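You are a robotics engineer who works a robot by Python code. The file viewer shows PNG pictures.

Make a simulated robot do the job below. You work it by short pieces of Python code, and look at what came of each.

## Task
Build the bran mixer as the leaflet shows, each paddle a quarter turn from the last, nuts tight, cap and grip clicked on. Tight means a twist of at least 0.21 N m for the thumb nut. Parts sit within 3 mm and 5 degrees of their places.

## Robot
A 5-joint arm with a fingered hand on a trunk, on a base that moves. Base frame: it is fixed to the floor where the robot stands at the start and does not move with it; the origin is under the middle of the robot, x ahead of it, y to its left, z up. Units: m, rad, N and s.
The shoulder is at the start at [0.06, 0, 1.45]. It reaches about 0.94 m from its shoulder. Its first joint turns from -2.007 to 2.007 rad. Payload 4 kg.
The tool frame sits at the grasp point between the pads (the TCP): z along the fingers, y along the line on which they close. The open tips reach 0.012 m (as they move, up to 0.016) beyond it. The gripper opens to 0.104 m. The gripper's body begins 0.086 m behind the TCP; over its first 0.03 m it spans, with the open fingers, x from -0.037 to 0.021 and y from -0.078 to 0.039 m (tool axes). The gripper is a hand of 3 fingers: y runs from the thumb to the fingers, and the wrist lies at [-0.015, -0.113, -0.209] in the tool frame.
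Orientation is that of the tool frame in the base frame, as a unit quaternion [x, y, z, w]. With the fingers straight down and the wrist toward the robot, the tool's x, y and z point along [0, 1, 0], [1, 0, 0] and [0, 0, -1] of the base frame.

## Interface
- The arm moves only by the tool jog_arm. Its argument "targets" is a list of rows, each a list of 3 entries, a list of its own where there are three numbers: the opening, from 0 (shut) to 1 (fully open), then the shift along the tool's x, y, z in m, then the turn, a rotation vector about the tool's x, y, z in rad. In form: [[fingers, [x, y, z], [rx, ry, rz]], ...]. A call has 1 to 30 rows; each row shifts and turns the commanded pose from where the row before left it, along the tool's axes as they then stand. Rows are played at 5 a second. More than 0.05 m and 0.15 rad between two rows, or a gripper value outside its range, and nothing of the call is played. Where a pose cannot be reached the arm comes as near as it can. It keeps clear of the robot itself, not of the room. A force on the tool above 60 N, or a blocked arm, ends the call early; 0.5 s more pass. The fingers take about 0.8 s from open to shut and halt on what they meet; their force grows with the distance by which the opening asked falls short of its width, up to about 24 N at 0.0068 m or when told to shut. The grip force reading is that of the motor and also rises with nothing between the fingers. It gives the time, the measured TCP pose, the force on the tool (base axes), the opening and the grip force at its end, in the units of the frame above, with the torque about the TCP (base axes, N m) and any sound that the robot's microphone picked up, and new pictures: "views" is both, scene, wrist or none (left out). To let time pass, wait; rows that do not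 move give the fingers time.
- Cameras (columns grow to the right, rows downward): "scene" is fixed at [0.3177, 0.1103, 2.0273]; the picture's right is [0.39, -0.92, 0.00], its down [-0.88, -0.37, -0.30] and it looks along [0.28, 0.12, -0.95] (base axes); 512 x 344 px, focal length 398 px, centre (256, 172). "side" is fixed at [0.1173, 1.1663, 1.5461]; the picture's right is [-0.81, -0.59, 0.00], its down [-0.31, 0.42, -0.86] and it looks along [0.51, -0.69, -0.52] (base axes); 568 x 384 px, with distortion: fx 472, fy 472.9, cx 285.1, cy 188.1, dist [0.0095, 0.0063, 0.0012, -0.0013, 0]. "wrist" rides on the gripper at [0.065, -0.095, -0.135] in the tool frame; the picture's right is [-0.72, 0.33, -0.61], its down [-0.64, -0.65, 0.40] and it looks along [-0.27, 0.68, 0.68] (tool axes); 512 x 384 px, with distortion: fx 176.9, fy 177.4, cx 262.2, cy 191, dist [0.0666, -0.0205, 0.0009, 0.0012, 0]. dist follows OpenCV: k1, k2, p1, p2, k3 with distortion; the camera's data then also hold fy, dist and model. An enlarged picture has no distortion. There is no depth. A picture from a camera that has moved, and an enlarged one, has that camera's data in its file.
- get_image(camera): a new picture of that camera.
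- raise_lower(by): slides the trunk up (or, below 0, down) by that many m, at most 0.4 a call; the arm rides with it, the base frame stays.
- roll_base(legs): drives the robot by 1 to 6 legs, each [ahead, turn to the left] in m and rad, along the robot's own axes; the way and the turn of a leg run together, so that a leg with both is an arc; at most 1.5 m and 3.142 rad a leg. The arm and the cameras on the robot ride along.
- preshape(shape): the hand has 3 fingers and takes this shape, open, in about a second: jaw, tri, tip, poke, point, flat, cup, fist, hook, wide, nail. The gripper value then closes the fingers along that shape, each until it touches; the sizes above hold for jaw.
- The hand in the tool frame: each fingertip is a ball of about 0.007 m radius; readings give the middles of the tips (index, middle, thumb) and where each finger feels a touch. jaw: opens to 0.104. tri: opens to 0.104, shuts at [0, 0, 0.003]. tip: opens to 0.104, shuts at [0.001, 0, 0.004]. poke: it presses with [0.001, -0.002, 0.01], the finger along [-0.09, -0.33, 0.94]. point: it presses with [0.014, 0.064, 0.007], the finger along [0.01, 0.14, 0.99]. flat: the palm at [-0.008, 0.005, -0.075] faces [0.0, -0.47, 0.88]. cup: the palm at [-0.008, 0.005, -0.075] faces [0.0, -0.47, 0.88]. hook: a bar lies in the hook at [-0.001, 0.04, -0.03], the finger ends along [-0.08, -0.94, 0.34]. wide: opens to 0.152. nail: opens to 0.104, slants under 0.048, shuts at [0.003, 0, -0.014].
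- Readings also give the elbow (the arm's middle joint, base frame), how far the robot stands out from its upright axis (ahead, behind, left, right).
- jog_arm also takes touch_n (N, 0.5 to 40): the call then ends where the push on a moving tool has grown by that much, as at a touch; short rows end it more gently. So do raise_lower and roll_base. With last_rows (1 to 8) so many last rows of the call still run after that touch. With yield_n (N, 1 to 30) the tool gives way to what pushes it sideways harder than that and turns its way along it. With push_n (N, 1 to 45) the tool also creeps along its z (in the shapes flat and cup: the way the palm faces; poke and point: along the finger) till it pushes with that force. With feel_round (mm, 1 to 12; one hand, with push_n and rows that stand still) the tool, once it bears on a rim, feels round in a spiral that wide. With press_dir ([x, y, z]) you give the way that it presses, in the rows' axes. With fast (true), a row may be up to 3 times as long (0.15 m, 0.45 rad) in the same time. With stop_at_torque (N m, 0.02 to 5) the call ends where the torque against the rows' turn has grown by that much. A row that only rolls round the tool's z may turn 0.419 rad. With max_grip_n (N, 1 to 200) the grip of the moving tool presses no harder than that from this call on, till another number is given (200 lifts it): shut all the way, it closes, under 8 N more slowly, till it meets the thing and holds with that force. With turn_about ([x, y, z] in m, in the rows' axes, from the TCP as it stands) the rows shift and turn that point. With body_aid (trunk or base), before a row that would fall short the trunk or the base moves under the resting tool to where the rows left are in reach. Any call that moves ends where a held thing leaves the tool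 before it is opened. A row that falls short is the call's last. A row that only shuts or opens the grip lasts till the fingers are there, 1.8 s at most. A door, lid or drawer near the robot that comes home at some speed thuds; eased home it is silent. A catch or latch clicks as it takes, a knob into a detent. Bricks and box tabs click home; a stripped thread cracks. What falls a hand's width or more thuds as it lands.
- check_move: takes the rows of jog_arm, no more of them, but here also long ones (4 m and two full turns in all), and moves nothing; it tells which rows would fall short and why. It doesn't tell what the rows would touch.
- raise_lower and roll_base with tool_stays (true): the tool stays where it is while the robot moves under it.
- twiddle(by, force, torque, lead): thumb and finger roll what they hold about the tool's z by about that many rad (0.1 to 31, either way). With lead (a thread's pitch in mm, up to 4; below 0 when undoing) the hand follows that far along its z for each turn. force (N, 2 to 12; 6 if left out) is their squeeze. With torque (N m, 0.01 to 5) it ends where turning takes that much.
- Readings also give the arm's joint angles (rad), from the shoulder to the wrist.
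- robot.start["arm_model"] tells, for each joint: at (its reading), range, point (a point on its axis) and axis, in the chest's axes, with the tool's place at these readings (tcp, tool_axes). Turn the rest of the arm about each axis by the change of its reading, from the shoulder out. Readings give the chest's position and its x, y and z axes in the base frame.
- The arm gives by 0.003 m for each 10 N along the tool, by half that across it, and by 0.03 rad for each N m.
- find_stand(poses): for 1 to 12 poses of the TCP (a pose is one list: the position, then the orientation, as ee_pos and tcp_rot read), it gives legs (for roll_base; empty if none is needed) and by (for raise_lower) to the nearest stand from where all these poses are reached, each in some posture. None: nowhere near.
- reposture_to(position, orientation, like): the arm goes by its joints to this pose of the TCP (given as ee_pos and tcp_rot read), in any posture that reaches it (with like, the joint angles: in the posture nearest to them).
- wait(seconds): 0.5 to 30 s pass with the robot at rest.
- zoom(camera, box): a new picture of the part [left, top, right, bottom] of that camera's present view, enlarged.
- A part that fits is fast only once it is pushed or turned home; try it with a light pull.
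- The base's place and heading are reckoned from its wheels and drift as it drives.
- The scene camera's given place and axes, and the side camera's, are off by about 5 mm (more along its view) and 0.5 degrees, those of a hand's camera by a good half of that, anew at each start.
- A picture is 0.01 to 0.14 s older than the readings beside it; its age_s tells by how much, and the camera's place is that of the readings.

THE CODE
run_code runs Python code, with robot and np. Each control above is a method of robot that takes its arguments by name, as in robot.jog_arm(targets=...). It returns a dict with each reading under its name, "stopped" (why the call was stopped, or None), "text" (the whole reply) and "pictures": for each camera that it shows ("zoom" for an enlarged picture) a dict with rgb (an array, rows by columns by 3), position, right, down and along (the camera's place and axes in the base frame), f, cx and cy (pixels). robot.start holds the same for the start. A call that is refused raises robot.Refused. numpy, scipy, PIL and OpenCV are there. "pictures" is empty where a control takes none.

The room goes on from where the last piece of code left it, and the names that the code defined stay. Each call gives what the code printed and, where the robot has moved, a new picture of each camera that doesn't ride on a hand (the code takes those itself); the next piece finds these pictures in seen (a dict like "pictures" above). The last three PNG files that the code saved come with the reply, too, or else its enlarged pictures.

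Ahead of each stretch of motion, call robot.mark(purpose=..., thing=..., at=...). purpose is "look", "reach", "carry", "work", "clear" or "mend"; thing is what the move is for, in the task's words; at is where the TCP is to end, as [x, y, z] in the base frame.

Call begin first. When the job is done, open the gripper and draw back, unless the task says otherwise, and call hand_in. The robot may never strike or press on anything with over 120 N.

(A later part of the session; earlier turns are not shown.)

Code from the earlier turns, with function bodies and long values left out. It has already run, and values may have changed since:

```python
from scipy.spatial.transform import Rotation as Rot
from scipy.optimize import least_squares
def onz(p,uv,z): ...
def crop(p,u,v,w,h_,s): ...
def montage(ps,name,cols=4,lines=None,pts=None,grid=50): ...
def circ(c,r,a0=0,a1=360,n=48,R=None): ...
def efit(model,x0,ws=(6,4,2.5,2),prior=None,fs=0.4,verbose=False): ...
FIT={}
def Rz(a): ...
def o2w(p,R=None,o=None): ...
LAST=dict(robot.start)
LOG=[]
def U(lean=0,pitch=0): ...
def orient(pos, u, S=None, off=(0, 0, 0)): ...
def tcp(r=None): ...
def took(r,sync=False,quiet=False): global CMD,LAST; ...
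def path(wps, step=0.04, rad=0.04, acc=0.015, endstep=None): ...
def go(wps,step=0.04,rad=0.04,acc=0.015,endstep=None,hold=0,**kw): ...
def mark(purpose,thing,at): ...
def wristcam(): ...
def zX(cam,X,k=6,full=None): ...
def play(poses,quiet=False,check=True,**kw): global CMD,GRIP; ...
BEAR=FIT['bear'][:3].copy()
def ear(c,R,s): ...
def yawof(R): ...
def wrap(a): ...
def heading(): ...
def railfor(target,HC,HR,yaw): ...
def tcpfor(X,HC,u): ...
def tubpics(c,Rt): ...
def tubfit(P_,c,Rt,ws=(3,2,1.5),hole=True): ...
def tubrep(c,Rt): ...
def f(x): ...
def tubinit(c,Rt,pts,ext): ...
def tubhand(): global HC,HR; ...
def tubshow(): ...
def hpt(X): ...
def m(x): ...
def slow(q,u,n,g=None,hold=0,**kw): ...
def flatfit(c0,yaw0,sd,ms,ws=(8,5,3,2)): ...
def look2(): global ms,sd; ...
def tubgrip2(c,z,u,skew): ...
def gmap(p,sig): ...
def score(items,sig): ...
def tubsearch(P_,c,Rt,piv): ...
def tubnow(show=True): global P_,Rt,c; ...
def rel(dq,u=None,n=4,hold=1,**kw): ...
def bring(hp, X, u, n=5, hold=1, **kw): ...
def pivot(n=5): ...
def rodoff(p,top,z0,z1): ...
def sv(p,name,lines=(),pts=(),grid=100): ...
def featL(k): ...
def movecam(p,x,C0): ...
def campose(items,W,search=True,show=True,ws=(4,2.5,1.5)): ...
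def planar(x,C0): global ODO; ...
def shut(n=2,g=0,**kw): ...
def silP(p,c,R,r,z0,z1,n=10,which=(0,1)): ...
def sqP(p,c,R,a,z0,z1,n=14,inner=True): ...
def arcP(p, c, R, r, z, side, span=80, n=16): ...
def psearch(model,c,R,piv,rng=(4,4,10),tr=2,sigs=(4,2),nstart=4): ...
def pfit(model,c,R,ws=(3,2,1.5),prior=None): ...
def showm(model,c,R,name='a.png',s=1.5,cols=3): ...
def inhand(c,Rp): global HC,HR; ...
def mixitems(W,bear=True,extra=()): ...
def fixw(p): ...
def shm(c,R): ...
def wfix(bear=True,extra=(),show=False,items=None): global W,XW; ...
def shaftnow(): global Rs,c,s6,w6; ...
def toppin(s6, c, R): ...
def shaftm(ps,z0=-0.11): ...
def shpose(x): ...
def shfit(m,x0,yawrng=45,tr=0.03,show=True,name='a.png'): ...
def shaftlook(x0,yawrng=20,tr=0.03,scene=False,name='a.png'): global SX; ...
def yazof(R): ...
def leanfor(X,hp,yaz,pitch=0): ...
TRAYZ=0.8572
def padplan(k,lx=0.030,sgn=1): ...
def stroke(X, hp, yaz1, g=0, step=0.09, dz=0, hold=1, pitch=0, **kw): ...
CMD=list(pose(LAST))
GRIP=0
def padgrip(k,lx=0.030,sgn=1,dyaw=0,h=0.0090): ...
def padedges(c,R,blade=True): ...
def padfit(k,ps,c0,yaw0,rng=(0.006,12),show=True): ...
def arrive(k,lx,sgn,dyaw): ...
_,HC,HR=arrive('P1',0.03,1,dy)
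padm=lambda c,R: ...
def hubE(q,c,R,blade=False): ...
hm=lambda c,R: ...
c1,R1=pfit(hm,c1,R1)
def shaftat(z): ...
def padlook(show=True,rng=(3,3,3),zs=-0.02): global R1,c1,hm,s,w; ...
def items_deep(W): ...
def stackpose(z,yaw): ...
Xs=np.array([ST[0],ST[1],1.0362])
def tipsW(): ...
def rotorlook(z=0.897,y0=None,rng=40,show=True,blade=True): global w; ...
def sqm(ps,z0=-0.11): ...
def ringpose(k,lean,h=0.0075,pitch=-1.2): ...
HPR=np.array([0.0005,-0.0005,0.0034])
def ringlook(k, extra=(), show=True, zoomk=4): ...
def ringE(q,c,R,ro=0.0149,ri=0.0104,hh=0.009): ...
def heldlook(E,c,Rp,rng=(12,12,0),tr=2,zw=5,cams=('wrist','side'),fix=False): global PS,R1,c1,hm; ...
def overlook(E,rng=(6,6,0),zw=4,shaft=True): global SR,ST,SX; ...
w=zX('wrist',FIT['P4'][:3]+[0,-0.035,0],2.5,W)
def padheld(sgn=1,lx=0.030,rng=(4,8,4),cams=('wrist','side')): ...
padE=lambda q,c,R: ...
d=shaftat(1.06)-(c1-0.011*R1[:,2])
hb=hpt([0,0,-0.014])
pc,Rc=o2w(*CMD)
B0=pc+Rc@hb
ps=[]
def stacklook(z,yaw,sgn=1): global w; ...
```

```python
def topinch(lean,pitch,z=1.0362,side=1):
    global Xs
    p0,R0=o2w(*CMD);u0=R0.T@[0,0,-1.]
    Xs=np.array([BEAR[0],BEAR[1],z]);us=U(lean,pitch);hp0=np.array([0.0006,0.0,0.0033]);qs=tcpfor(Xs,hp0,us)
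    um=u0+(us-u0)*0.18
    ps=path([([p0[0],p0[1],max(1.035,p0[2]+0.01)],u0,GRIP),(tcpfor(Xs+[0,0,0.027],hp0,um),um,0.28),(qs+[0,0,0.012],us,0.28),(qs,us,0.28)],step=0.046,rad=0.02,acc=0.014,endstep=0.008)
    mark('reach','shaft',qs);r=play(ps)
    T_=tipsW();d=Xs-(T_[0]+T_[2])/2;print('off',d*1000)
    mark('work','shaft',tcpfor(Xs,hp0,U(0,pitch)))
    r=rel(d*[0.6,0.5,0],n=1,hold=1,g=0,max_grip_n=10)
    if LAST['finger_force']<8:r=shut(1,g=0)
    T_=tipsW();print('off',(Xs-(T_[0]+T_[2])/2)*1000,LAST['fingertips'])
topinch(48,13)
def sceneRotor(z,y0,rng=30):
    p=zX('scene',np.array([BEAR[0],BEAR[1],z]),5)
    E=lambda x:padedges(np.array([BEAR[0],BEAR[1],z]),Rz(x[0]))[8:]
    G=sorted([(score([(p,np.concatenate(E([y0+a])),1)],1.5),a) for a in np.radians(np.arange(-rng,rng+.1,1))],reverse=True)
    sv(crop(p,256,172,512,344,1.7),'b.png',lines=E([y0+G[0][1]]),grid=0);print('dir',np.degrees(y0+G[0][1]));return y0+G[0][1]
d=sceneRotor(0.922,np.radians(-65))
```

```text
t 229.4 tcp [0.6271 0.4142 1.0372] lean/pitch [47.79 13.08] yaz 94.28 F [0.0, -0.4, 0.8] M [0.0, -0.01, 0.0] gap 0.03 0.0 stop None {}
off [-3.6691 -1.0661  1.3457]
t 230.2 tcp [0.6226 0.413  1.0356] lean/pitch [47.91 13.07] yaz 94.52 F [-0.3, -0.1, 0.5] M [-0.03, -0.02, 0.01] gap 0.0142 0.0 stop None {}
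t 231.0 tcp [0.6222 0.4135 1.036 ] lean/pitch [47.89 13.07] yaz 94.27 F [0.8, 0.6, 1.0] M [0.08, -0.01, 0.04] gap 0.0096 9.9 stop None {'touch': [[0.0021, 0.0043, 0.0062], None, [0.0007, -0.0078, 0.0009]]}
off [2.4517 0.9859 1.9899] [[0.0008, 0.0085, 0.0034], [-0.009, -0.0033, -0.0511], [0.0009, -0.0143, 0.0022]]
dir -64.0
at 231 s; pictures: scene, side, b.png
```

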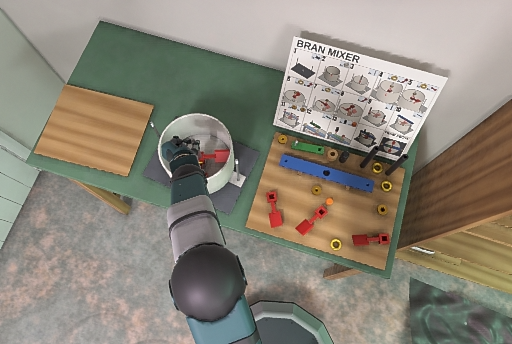

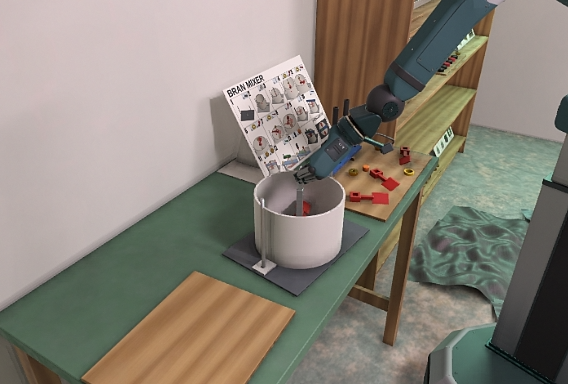

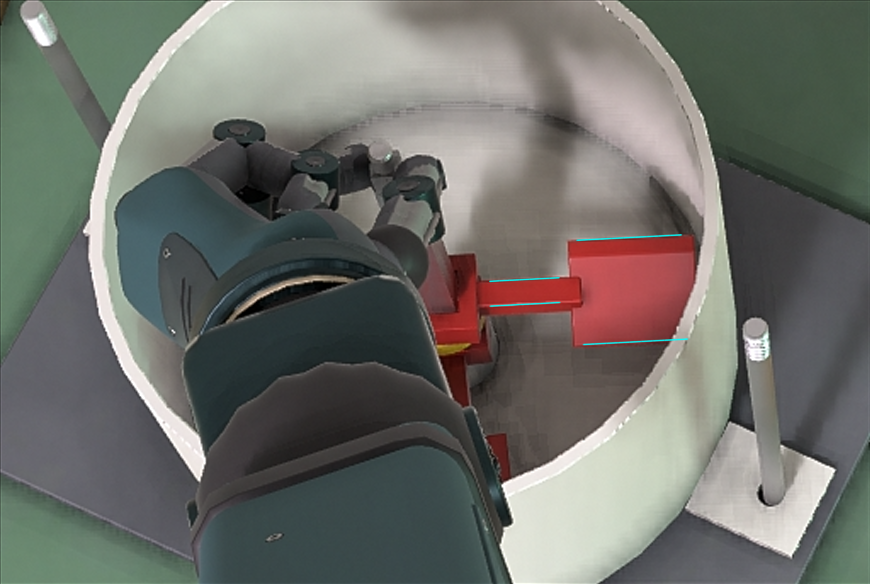

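```python
hp=np.array([0.001,-0.001,0.003])
r=stroke(Xs+[0,0,-0.0005],hp,np.radians(22),g=0,step=0.13,pitch=13,hold=0)
print(LAST['fingertips'])
d2=rotorlook(0.922,np.radians(-142),20)
```

```text
Traceback (most recent call last):
  File "code125", line 2, in <module>
    r=stroke(Xs+[0,0,-0.0005],hp,np.radians(22),g=0,step=0.13,pitch=13,hold=0)
  File "code83", line 8, in stroke
    return play(ps+[ps[-1]]*hold,**kw)
  File "code19", line 9, in play
    r=robot.jog_arm(targets=rows,**kw);CMD=end;GRIP=rows[-1][0]
Refused: row 12 steps farther than a row can; nothing moved
at 231 s; pictures: scene, side
```

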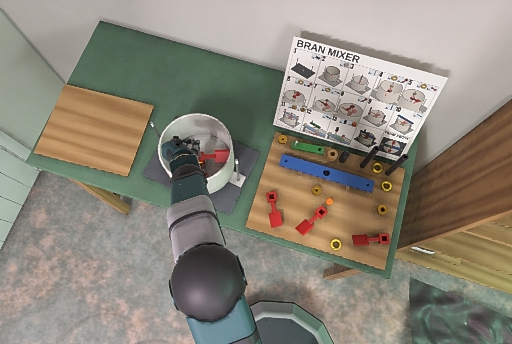

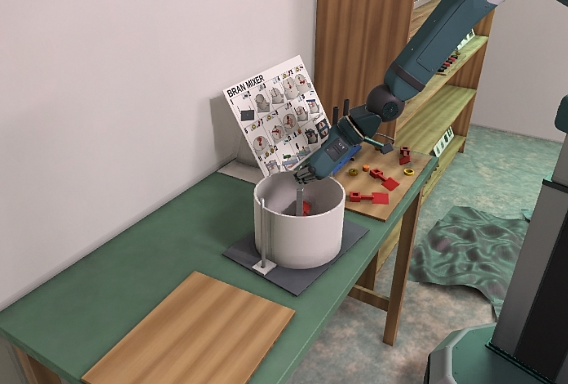

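```python
def strokeposes(X,hp,yaz1,g=0,step=0.125,acc=0.05,dz=0,pitch=0,l1=None):
    pc,Rc=o2w(*CMD);u0=Rc.T@[0,0,-1.];l0=np.degrees(np.arctan2(u0[0],u0[2]));p0=np.degrees(np.arcsin(u0[1]))
    if l1 is None:l1=least_squares(lambda l:wrap(yazof(orient(X,U(l[0],pitch),None,hp))-yaz1),[0.],bounds=(-70,70)).x[0]
    X0=pc+Rc@hp;T=np.linspace(0,1,60)
    def at(t):
        Y=X0+(X-X0)*min(1,3*t)+[0,0,dz*t];R=orient(Y,U(l0+(l1-l0)*t,p0+(pitch-p0)*t),None,hp);return Y-R@hp,R
    Rs=[at(t)[1] for t in T];s=np.r_[0,np.cumsum([Rot.from_matrix(a.T@b).magnitude()+1e-9 for a,b in zip(Rs,Rs[1:])])]
    for n in range(1,99):
        i=np.arange(n);v=np.minimum(np.minimum((i+1)*acc,(n-i)*acc),step)
        if v.sum()>=s[-1]:break
    return [(g,*at(np.interp(x,s,T))) for x in np.cumsum(v)*s[-1]/v.sum()]
def stroke(X,hp,yaz1,g=0,step=0.125,acc=0.05,dz=0,hold=0,pitch=0,l1=None,**kw):
    ps=strokeposes(X,hp,yaz1,g,step,acc,dz,pitch,l1);return play(ps+[ps[-1]]*hold,**kw)
r=stroke(Xs+[0,0,-0.0005],hp,np.radians(22),pitch=13)
print(LAST['fingertips'])
d2=rotorlook(0.922,np.radians(-142),20)
```

```text
t 234.6 tcp [0.6298 0.4119 1.0361] lean/pitch [-8.2  13.18] yaz 21.84 F [0.0, 0.3, 1.1] M [0.0, -0.07, 0.01] gap 0.0078 10.3 stop None {'touch': [[0.0007, 0.0021, 0.005], None, [0.0027, -0.0085, 0.0015]]}
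[[0.0026, 0.0062, 0.0023], [-0.0087, -0.0022, -0.0598], [0.0006, -0.0134, 0.0022]]
med res px 0.24 inl 0.87
paddle dir -133.7 off mm [-1.7718 -1.1803]
at 235 s; pictures: scene, side, a.png
```

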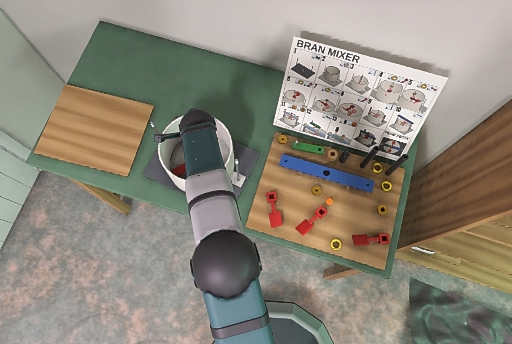

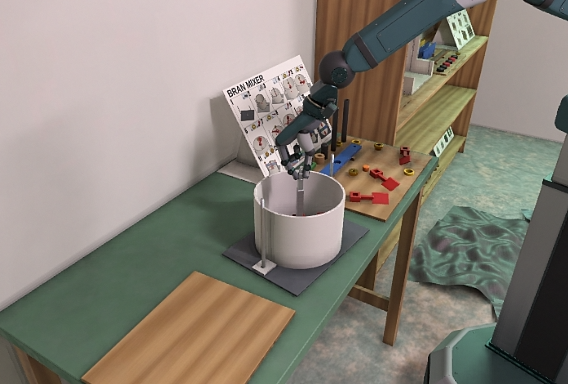

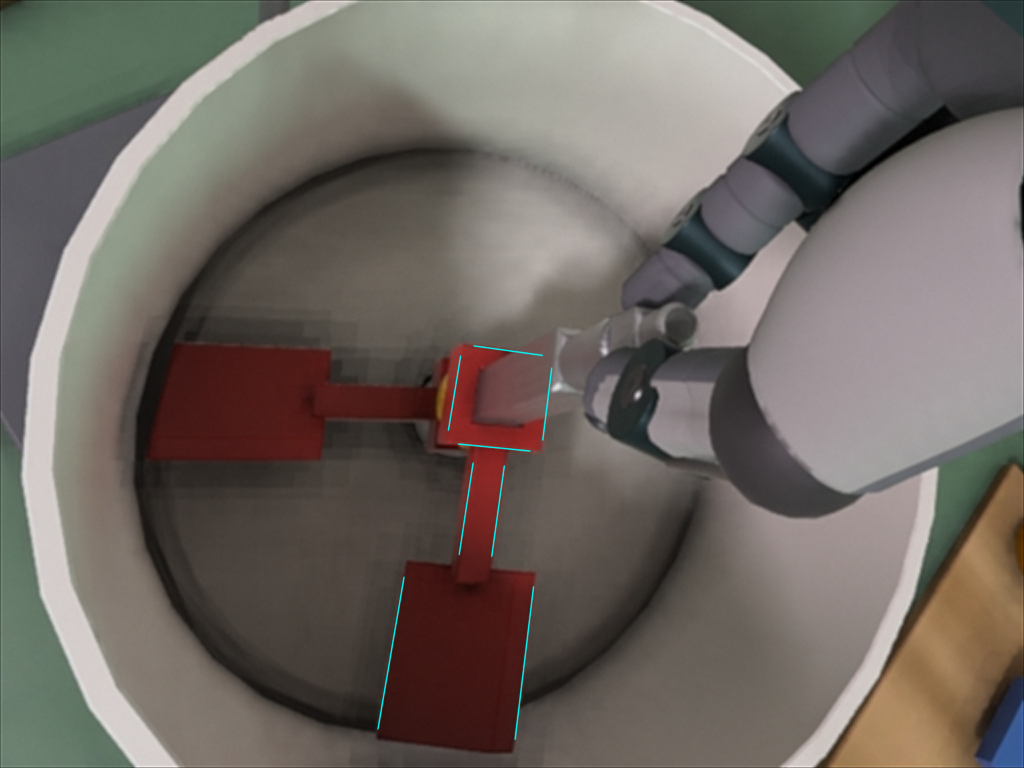

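```python
r=stroke(Xs+[0,0,-0.0005],hp,np.radians(10),pitch=13)
mark('clear','shaft',tcp()[0]+[0,0,0.04])
r=shut(1,g=0.3)
d2=rotorlook(0.922,np.radians(-146),12,show=False)
X,ur,qr=ringpose('ring2',-24,pitch=0.5)
p0=o2w(*CMD)[0]
mark('reach','yellow ring 2',qr)
r=go([(p0+[0,0,0.047],U(-16,10),0.34),([0.60,0.24,1.085],U(-19,4),0.40),(qr+[0.005,0.04,0.10],ur,0.40),(qr+[0,0,0.035],ur,0.40)],step=0.045,rad=0.04,acc=0.015,endstep=0.008,hold=0)
c=ringlook('ring2')
```

```text
t 235.8 tcp [0.629  0.4109 1.0375] lean/pitch [-15.32  13.06] yaz 9.83 F [1.5, -0.5, 1.6] M [0.03, -0.08, 0.02] gap 0.0066 10.2 stop None {'touch': [[0.0, 0.003, 0.0052], None, [0.0035, -0.0092, 0.0017]]}
t 237.0 tcp [0.6291 0.4128 1.0357] lean/pitch [-15.12  13.14] yaz 10.07 F [-0.4, 0.7, -0.3] M [-0.03, 0.03, 0.0] gap 0.0338 0.1 stop None {}
med res px 0.45 inl 0.66
paddle dir -146.5 off mm [-1.3163  0.2428]
t 240.8 tcp [ 0.5474 -0.0564  0.8993] lean/pitch [-23.8    0.84] yaz -36.64 F [-0.3, -0.7, 1.0] M [-0.03, -0.02, 0.0] gap 0.0415 0.1 stop None {}
med res px 0.24 inl 0.84
ring2 seen at [ 0.5506 -0.0554] off mm [1.8477 0.7093]
at 241 s; pictures: scene, side, a.png
```

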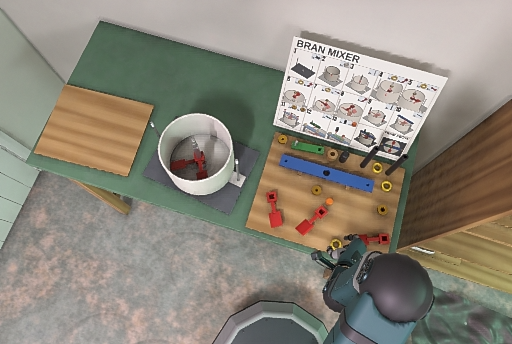

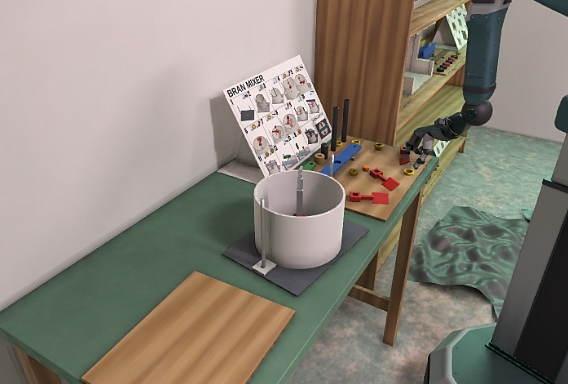

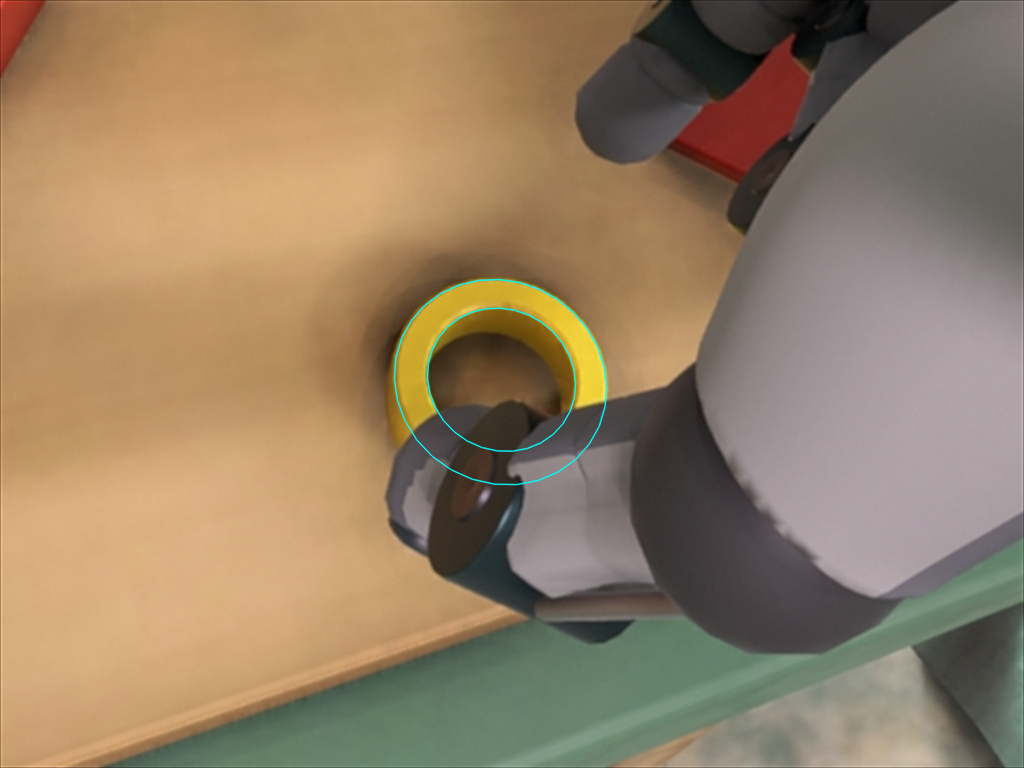

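```python
def ringpick(c,ur,lift=(0,0.003,0.03),gn=7,name='yellow ring',dest=None):
    X=np.array([c[0],c[1],TRAYZ+0.0072])
    r=bring(HPR,X+[0,0,0.010],ur,n=3,hold=0)
    r=bring(HPR,X-[0,0,0.001],ur,n=3,hold=0,touch_n=2.5)
    T_=tipsW();print(T_[0],T_[2],(T_[0]+T_[2])/2-X)
    r=shut(2,g=0,max_grip_n=gn)
    T_=tipsW();print(T_[0],T_[2],LAST['fingertips'])
    mark('carry',name,dest)
    r=rel(lift,n=4,hold=0)
    T_=tipsW();cc=(T_[0]+T_[2])/2+[0,0,-0.0003]
    heldlook(ringE,cc,np.eye(3))
ringpick(c,ur,name='yellow ring 2',dest=[BEAR[0],BEAR[1],0.94])
```

```text
t 241.7 tcp [ 0.5503 -0.0583  0.8794] lean/pitch [-23.76   0.76] yaz -36.76 F [-0.3, 0.4, -0.5] M [-0.02, 0.01, 0.0] gap 0.0415 0.0 stop None {}
t 243.0 tcp [ 0.5497 -0.0568  0.8698] lean/pitch [-23.76   0.76] yaz -36.76 F [0.3, 1.7, 1.1] M [-0.02, -0.03, -0.01] gap 0.0424 0.0 stop stopped in row 3: the force on the tool changed by as much as was asked; the commanded pose now lies on the row's line, as far along as the tool got {'touch': [[-0.0057, 0.0289, 0.0108], None, None]}
[ 0.5732 -0.0718  0.865 ] [ 0.5273 -0.0384  0.8673] [-0.0004  0.0003  0.0017]
t 244.7 tcp [ 0.5494 -0.0584  0.8698] lean/pitch [-23.85   0.69] yaz -36.67 F [-0.7, -0.5, 2.4] M [-0.02, -0.02, 0.03] gap 0.0249 6.1 stop None {'touch': [[-0.0013, 0.0155, 0.0056], None, [0.0008, -0.0149, 0.0042]]}
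[ 0.5648 -0.0681  0.8658] [ 0.5342 -0.0446  0.8665] [[-0.0002, 0.0183, 0.004], [-0.008, -0.0037, -0.0527], [0.0004, -0.0203, 0.0041]]
t 246.0 tcp [ 0.5496 -0.0533  0.8998] lean/pitch [-23.75   0.69] yaz -36.41 F [0.0, -0.1, -0.1] M [0.03, 0.01, -0.04] gap 0.0227 3.6 stop None {'touch': [[-0.0004, 0.0127, 0.0043], None, [-0.0002, -0.0148, 0.0046]]}
med res px 0.4 inl 0.65
c [ 0.5495 -0.0522  0.8962] up [-0.0604  0.0471  0.9971] yaw -5.04 | in hand [-0.0007 -0.0006  0.0036] lean/pitch [-23.87   5.08] yaw 31.37
at 246 s; pictures: scene, side, a.png
```

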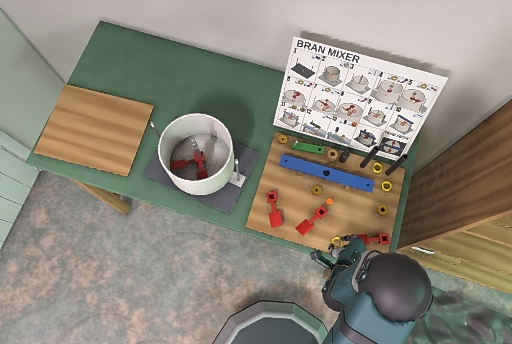

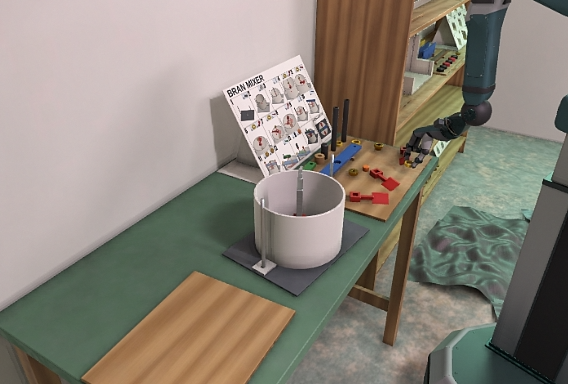

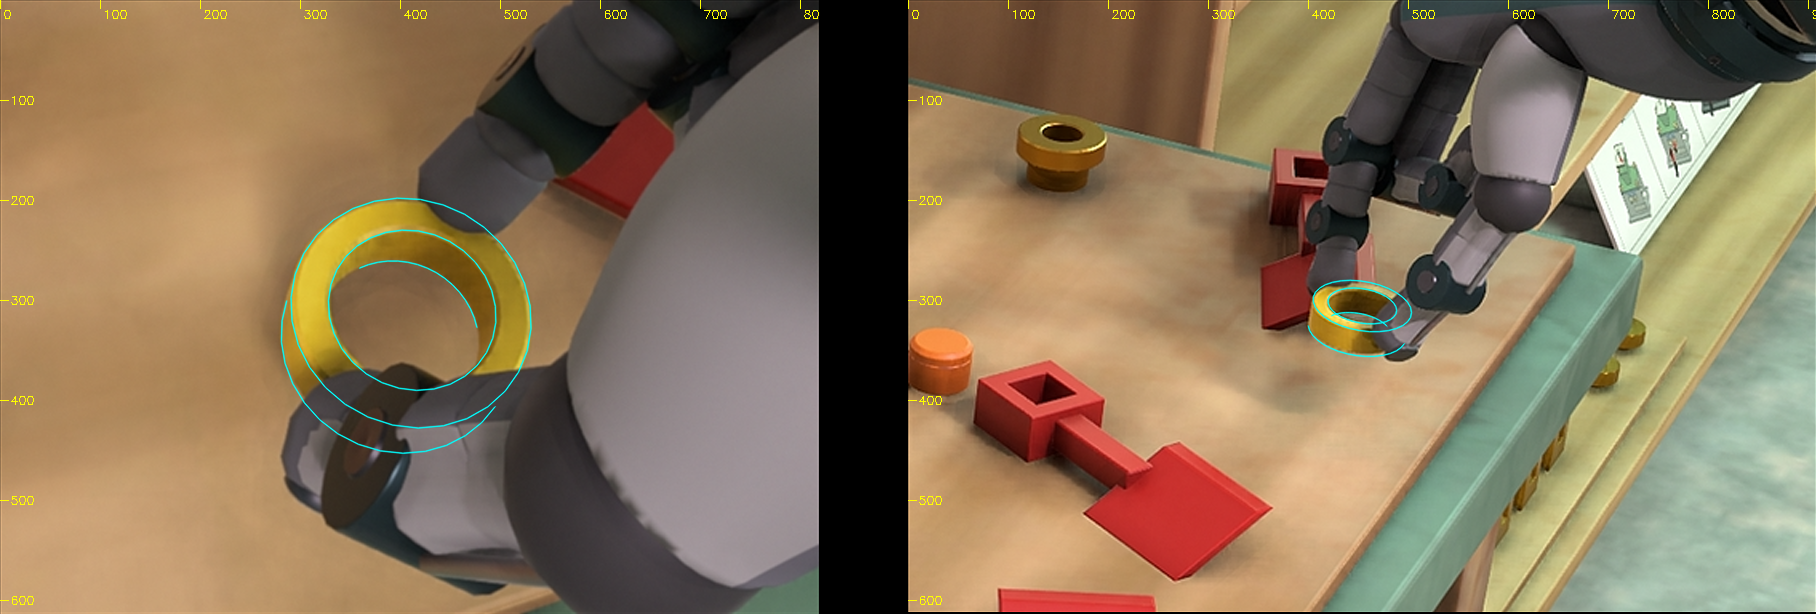

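```python
SX=np.array([0,0,d2,1.052]);ST,SR=shpose(SX)
ur=U(-24,4);q=tcpfor(ST+[-0.001,-0.002,0.018],HC,ur);p0=o2w(*CMD)[0]
r=go([(p0+[0.005,0.02,0.10],ur),([0.60,0.22,1.095],ur),(q+[-0.002,-0.015,0.012],ur),(q,ur)],step=0.04,rad=0.06,acc=0.012,endstep=0.006,hold=0)
overlook(ringE);SX[3]=1.052;ST,SR=shpose(SX)
```

```text
t 248.5 tcp [0.5863 0.1308 1.0637] lean/pitch [-23.86   3.99] yaz -16.38 F [0.3, 0.1, -0.3] M [0.04, -0.01, 0.02] gap 0.007 0.0 stop stopped in row 10: the held thing left the tool; the commanded pose is now the measured one {}
med res px 0.08 inl 0.91
camera shift mm [ 0.1488 -1.1292 -0.3039] rot deg [ 0.0011 -0.0232 -0.0917]
med res px 0.19 inl 0.79
c [0.5821 0.1238 1.0635] up [ 0.1404 -0.3203  0.9369] yaw 17.47 | in hand [-0.0073 -0.002  -0.0029] lean/pitch [-8.13 -9.17] yaw 33.85
med res px 0.09 inl 0.87
shaft top [0.6266 0.4106 1.0521] off mm [ 0.282  -0.6107] tilt deg [ 0.09 -0.19] yaw -146.96
part - shaft axis mm [ -44.5897 -286.7468    0.    ]
at 249 s; pictures: scene, side, a.png, b.png
```

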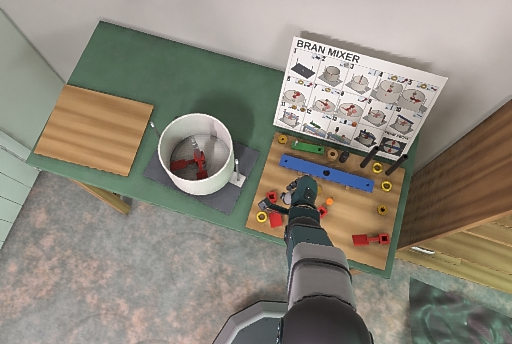

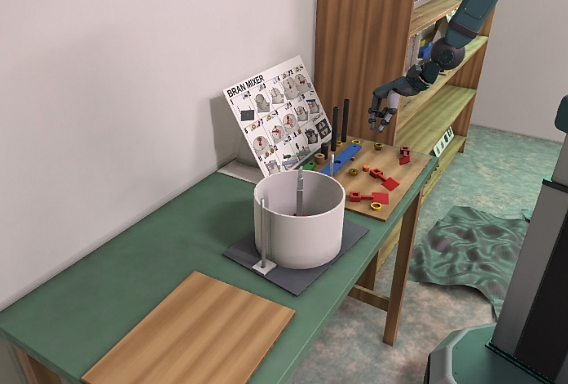

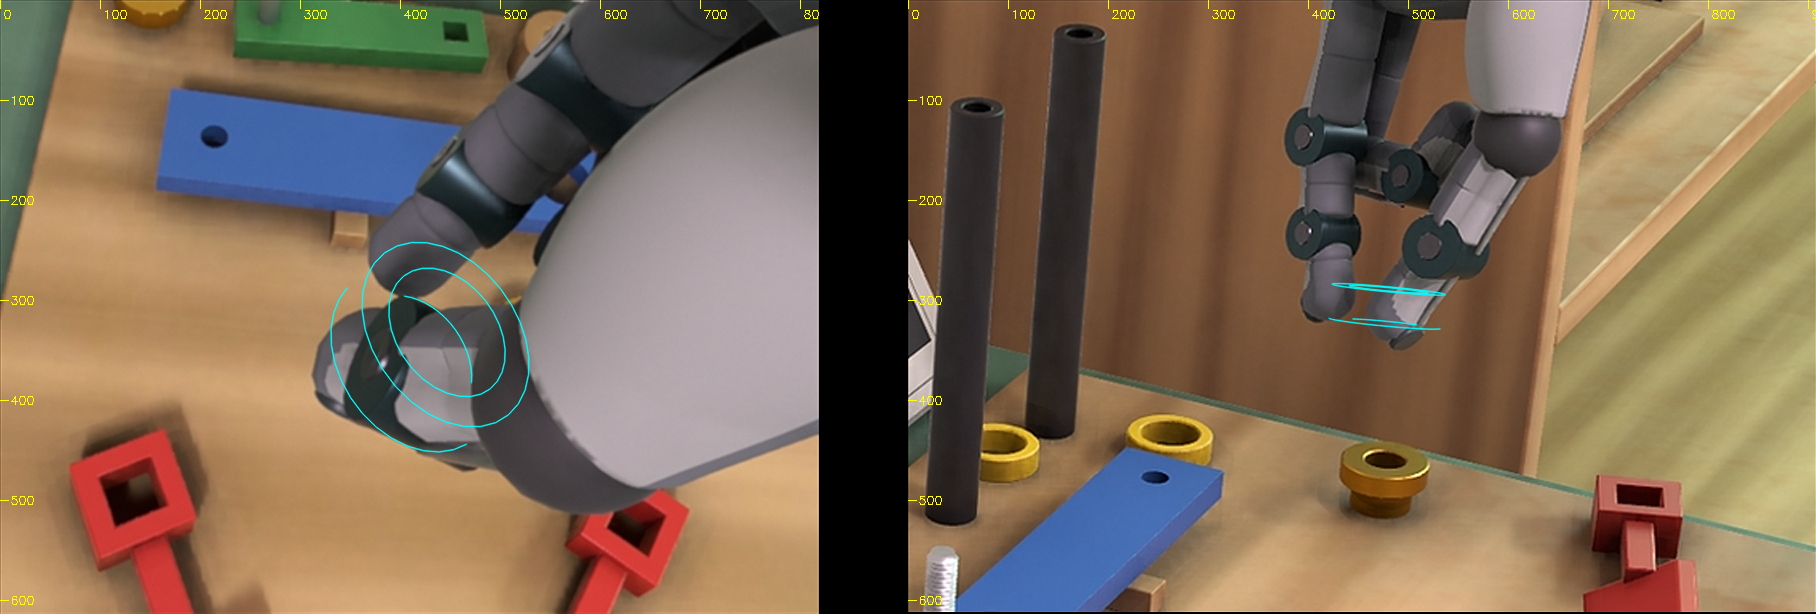

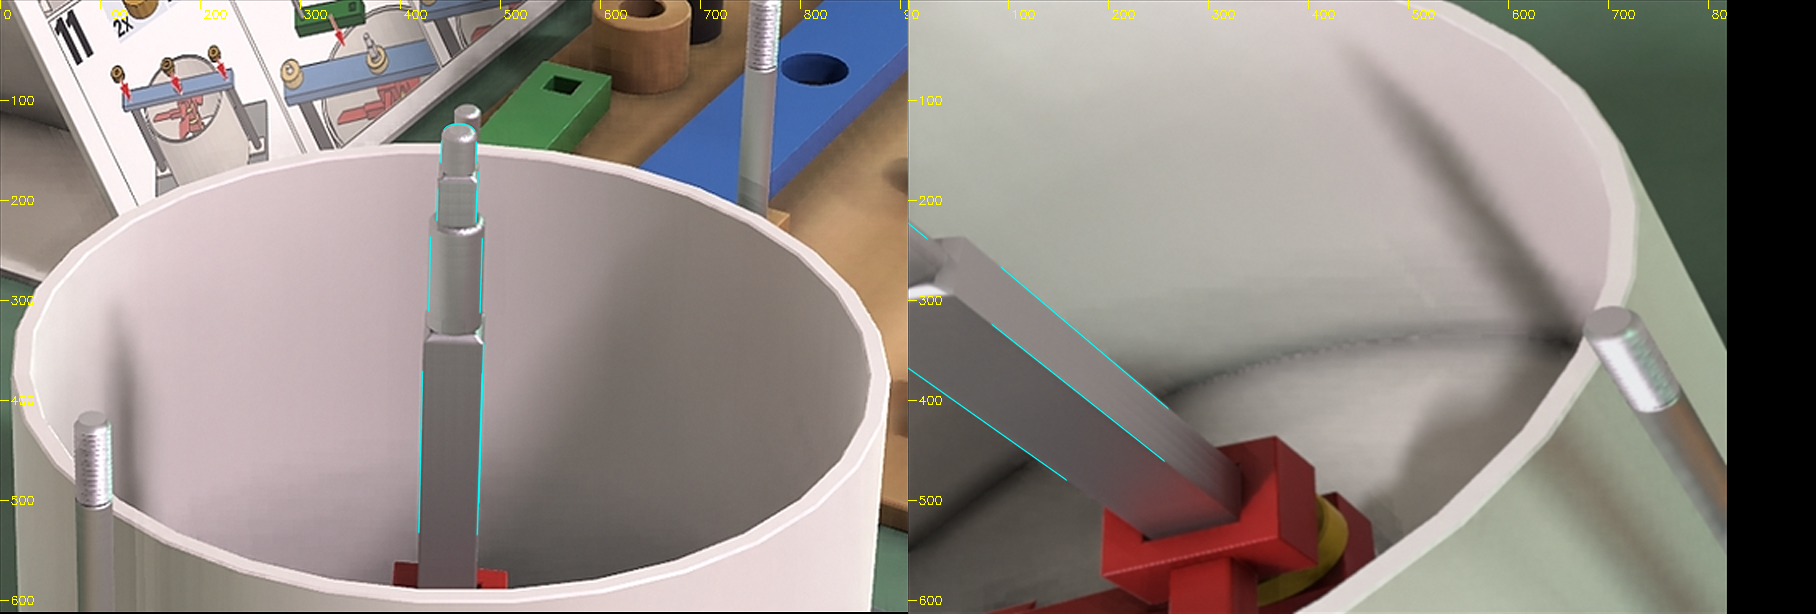

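```python
for e in LOG[-8:]:
    f=np.array(e['fingertips']);print(e['t'],e['finger_gap'],e['finger_force'],round(np.linalg.norm(f[0]-f[2])*1000,1),e.get('sound'),e.get('sounds'))
print(LAST['text'])
sc_=robot.get_image(camera='scene')['pictures']['scene'];sc_=dict(sc_,cam='scene')
c0=onz(sc_,(262,217),0.866);print(c0)
a=zX('scene',c0+[0,-0.02,0],6);b=zX('side',c0+[0.02,-0.04,0],6);W=wristcam();w=zX('wrist',c0,3,W)
L=[Q for k in('P2','P3') for Q in padedges(FIT[k][:3],Rz(FIT[k][3]))]+featL('nut2')
montage([crop(a,256,172,512,344,1.5),crop(b,284,192,568,384,1.5),crop(w,256,192,512,384,1.5)],'a.png',cols=2,lines=L,pts=[c0],grid=100)
```

```text
235.8 0.0066 10.2 20.3 None None
237.0 0.0338 0.1 47.2 None None
240.8 0.0415 0.1 55.4 None None
241.7 0.0415 0.0 55.4 None None
243.0 0.0424 0.0 56.8 None None
244.7 0.0249 6.1 38.6 None None
246.0 0.0227 3.6 39.1 None None
248.5 0.007 0.0 23.4 None None
t: 248.5
ee_pos: [0.5848, 0.1312, 1.0654]
tcp_rot: [0.787, 0.58, 0.145, -0.151]
ft_force: [0.3, 0.1, -0.3]
moment: [0.04, -0.01, 0.02]
finger_gap: 0.007
finger_force: 0.0
shape: tip
fingertips: [[0.001, 0.0113, 0.0039], [-0.0097, -0.0033, -0.0467], [0.0004, -0.0121, 0.0031]]
joint angles: [1.136, 0.553, 0.0, 2.217, 0.0, -0.319, 0.684]
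elbow: [0.3006, 0.0262, 1.5744]
joints allow a turn about the tool's z of: [0.0, 0.0]
trunk travel left (down, up): [-0.819, 0.171]
robot x, y, heading: [0.0825, -0.083, 1.381]
stands out: [0.331, 0.286, 0.326, 0.493]
chest position: [0.0863, -0.0846, 1.3054]
chest axes: [[0.1891, 0.982, 0.0007], [-0.982, 0.1891, 0.0003], [0.0002, -0.0007, 1.0]]
stopped in row 10: the held thing left the tool; the commanded pose is now the measured one
[0.5403 0.173  0.866 ]
at 249 s; pictures: a.png
```

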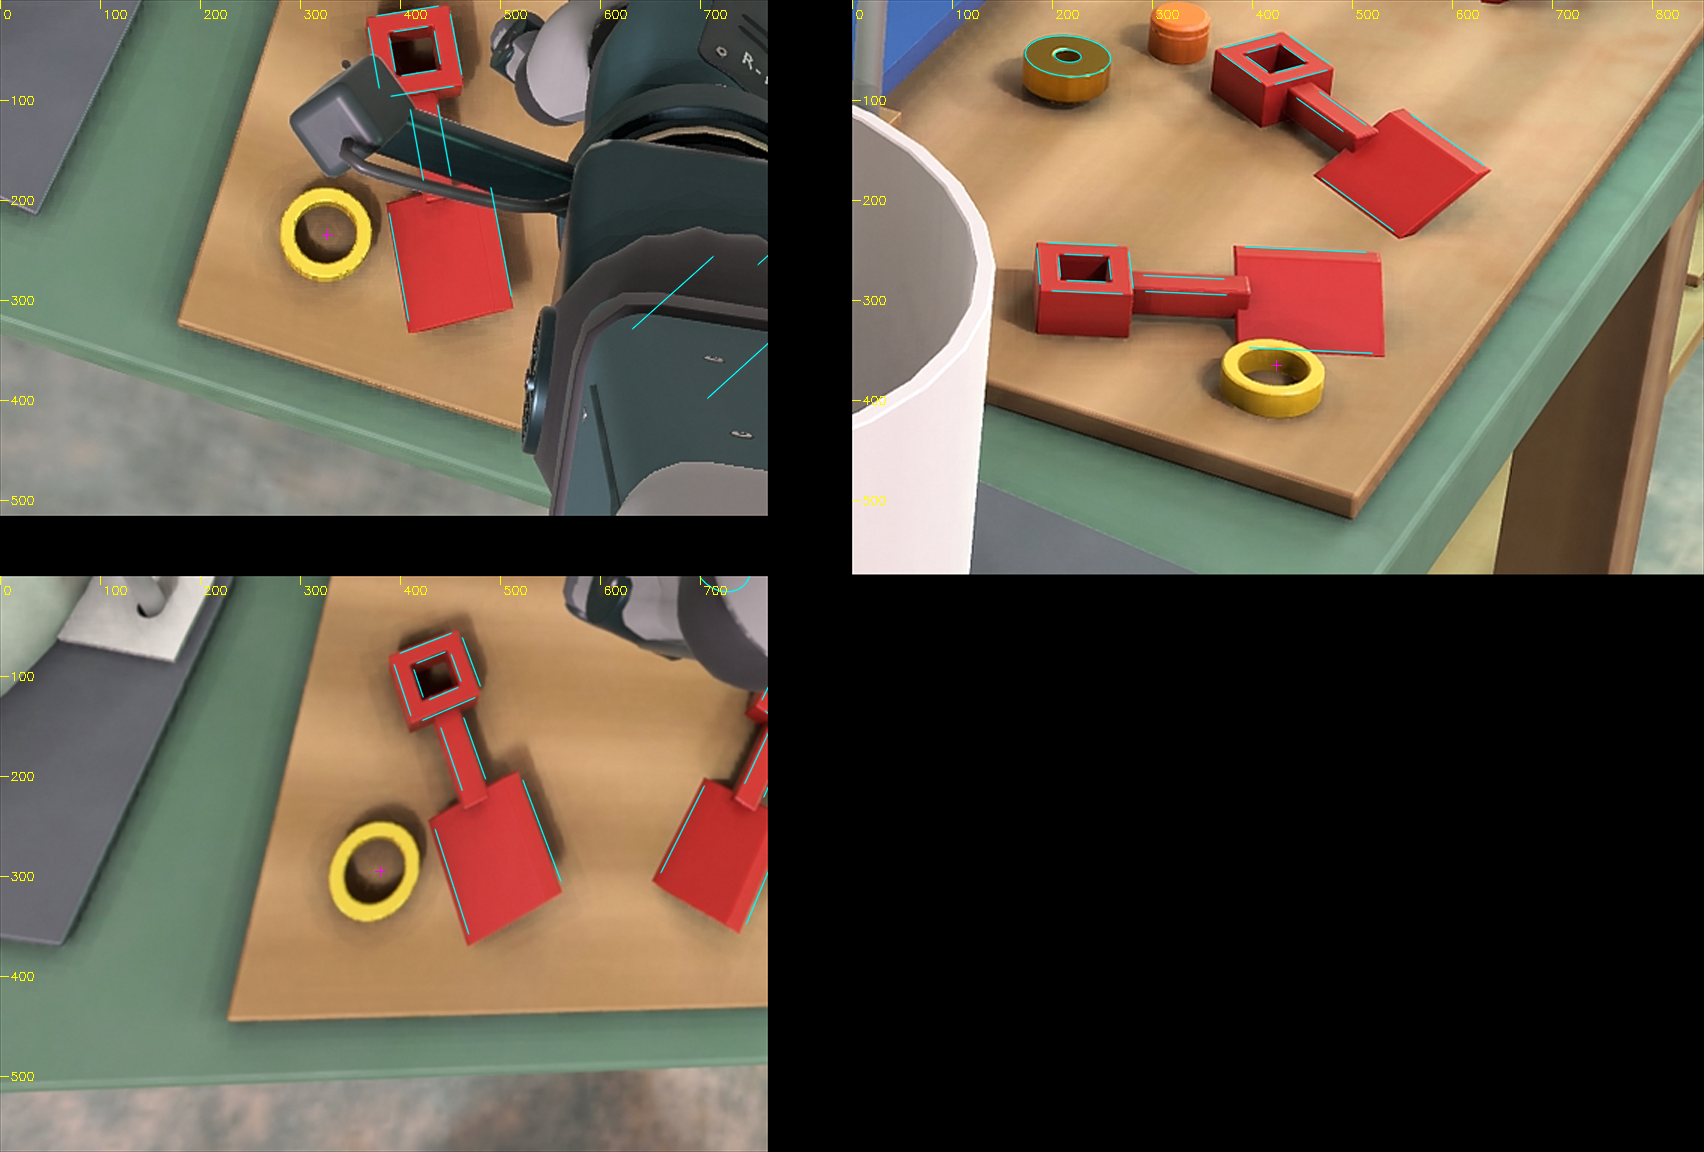

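```python
FIT['ring2'][:2]=efit(lambda x:[(q,circ([x[0],x[1],0.866],r_,n=32)) for q in(a,b) for r_ in(0.0149,0.0104)],c0[:2],ws=(5,3,2),verbose=True);print(FIT['ring2'])
HPJ=np.array([-0.0022,0.0005,0.0036]);uj=U(0,0)
X=np.array([*FIT['ring2'][:2],TRAYZ+0.0075]);qr=tcpfor(X,HPJ,uj)
mark('mend','yellow ring 2',qr)
r=took(robot.preshape(shape='jaw'));GRIP=1.0
r=go([(qr+[0.005,-0.005,0.10],uj,0.42),(qr+[0,0,0.035],uj,0.42)],step=0.04,rad=0.04,acc=0.012,endstep=0.008,hold=0)
c=ringlook('ring2');print(LAST['fingertips'])
```

```text
med res px 0.21 inl 0.98
[0.5407 0.1739 0.866  0.0149 0.0104]
t 249.5 tcp [0.5857 0.1298 1.0629] lean/pitch [-23.77   4.05] yaz -16.37 F [0.6, 1.1, -0.4] M [0.03, -0.01, 0.01] gap 0.095 0.1 stop None {}
t 252.7 tcp [0.5378 0.1745 0.9028] lean/pitch [-0.03  0.16] yaz 22.84 F [0.5, -0.2, 0.1] M [-0.04, -0.03, 0.02] gap 0.0532 0.1 stop None {}
med res px 0.3 inl 0.98
ring2 seen at [0.5406 0.1735] off mm [-0.1047 -0.444 ]
[[0.0062, 0.044, 0.0038], [-0.0103, 0.0286, 0.0033], [0.0002, -0.0297, 0.0032]]
at 253 s; pictures: scene, side, a.png
```

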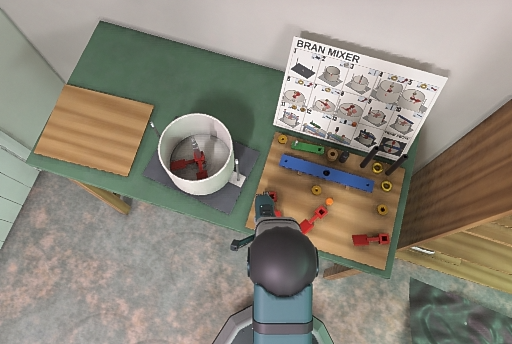

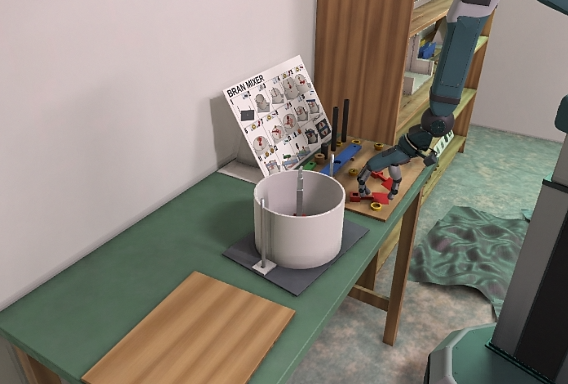

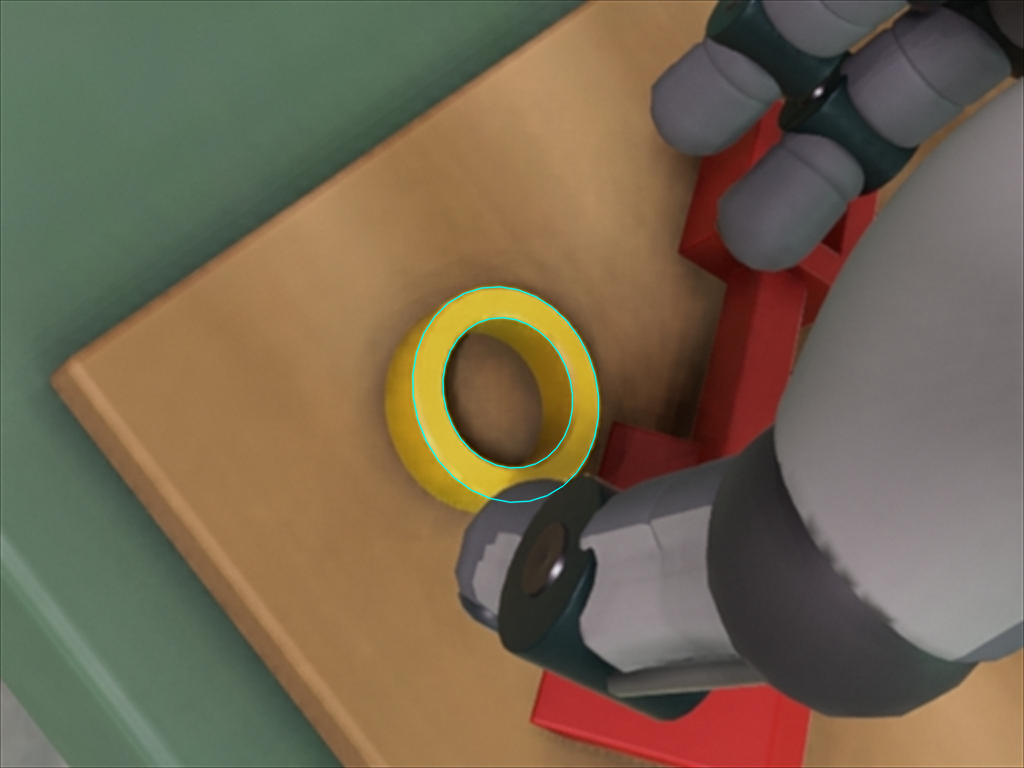

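```python
X=np.array([c[0],c[1],TRAYZ+0.0072])
r=bring(HPJ,X+[0,0,0.008],uj,n=3,hold=0,g=0.36);print(LAST['fingertips'])
r=bring(HPJ,X-[0,0,0.002],uj,n=3,hold=0,touch_n=3)
T_=tipsW();print(T_,LAST['fingertips']);p,R=tcp();print(R.T@(X-p))
```

```text
t 253.9 tcp [0.5403 0.1767 0.8767] lean/pitch [0.03 0.25] yaz 22.84 F [0.9, 1.2, 0.0] M [-0.02, 0.01, -0.01] gap 0.0378 0.1 stop None {}
[[0.0061, 0.0263, 0.0046], [-0.011, 0.0264, 0.0037], [0.0002, -0.026, 0.0034]]
t 255.2 tcp [0.539  0.1743 0.868 ] lean/pitch [0.13 0.19] yaz 22.84 F [-0.7, 0.3, 0.1] M [0.0, 0.03, -0.02] gap 0.038 0.1 stop stopped in row 3: the force on the tool changed by as much as was asked; the commanded pose now lies on the row's line, as far along as the tool got {}
[array([0.5608, 0.1901, 0.8633]), array([0.5675, 0.1744, 0.8642]), array([0.5136, 0.1644, 0.8649])] [[0.0061, 0.0263, 0.0046], [-0.011, 0.0264, 0.0037], [0.0007, -0.0272, 0.0032]]
[-0.0014  0.0012  0.0036]
at 255 s; pictures: scene, side
```

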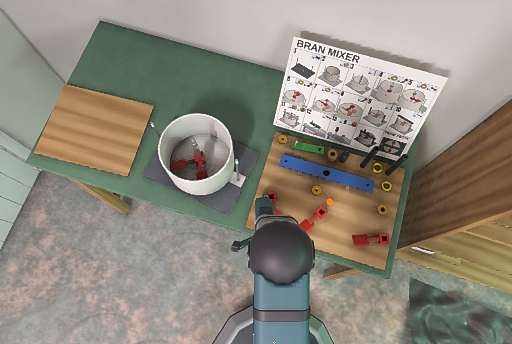

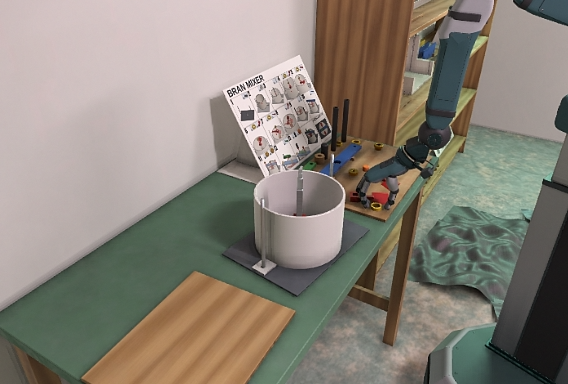

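```python
r=shut(2,g=0,max_grip_n=7);print(tipsW(),LAST['fingertips'])
mark('carry','yellow ring 2',[BEAR[0],BEAR[1],0.985])
r=rel([0,0,0.03],n=4,hold=1);print(LAST['fingertips'])
p,R=tcp();heldlook(ringE,p+R@[-0.002,0,0.002],np.eye(3))
```

```text
t 256.1 tcp [0.5389 0.1742 0.8684] lean/pitch [0.03 0.25] yaz 22.84 F [-0.5, 0.5, 1.2] M [-0.01, 0.05, 0.0] gap 0.022 2.7 stop None {'touch': [[0.0059, 0.0124, 0.0044], [-0.0065, 0.0114, 0.0036], [0.0021, -0.0186, 0.0066]]}
[array([0.5538, 0.1872, 0.8637]), array([0.5581, 0.1708, 0.8645]), array([0.5191, 0.1656, 0.8656])] [[0.0062, 0.0189, 0.0046], [-0.0106, 0.0164, 0.0038], [-0.0003, -0.0215, 0.0029]]
t 257.6 tcp [0.5401 0.1747 0.901 ] lean/pitch [0.13 0.19] yaz 22.84 F [0.3, 0.2, -0.6] M [0.02, 0.0, -0.01] gap 0.0226 6.1 stop None {'touch': [[0.0061, 0.0145, 0.0043], [-0.0083, 0.0117, 0.004], [0.0005, -0.0142, 0.0038]]}
[[0.0062, 0.0189, 0.0046], [-0.0104, 0.0151, 0.0029], [-0.0004, -0.0187, 0.0036]]
med res px 0.41 inl 0.63
c [0.5412 0.174  0.8976] up [-0.0016  0.0512  0.9987] yaw 0.71 | in hand [-0.0011  0.0008  0.0034] lean/pitch [-2.61 -0.86] yaw -22.13
at 258 s; pictures: scene, side, a.png
```

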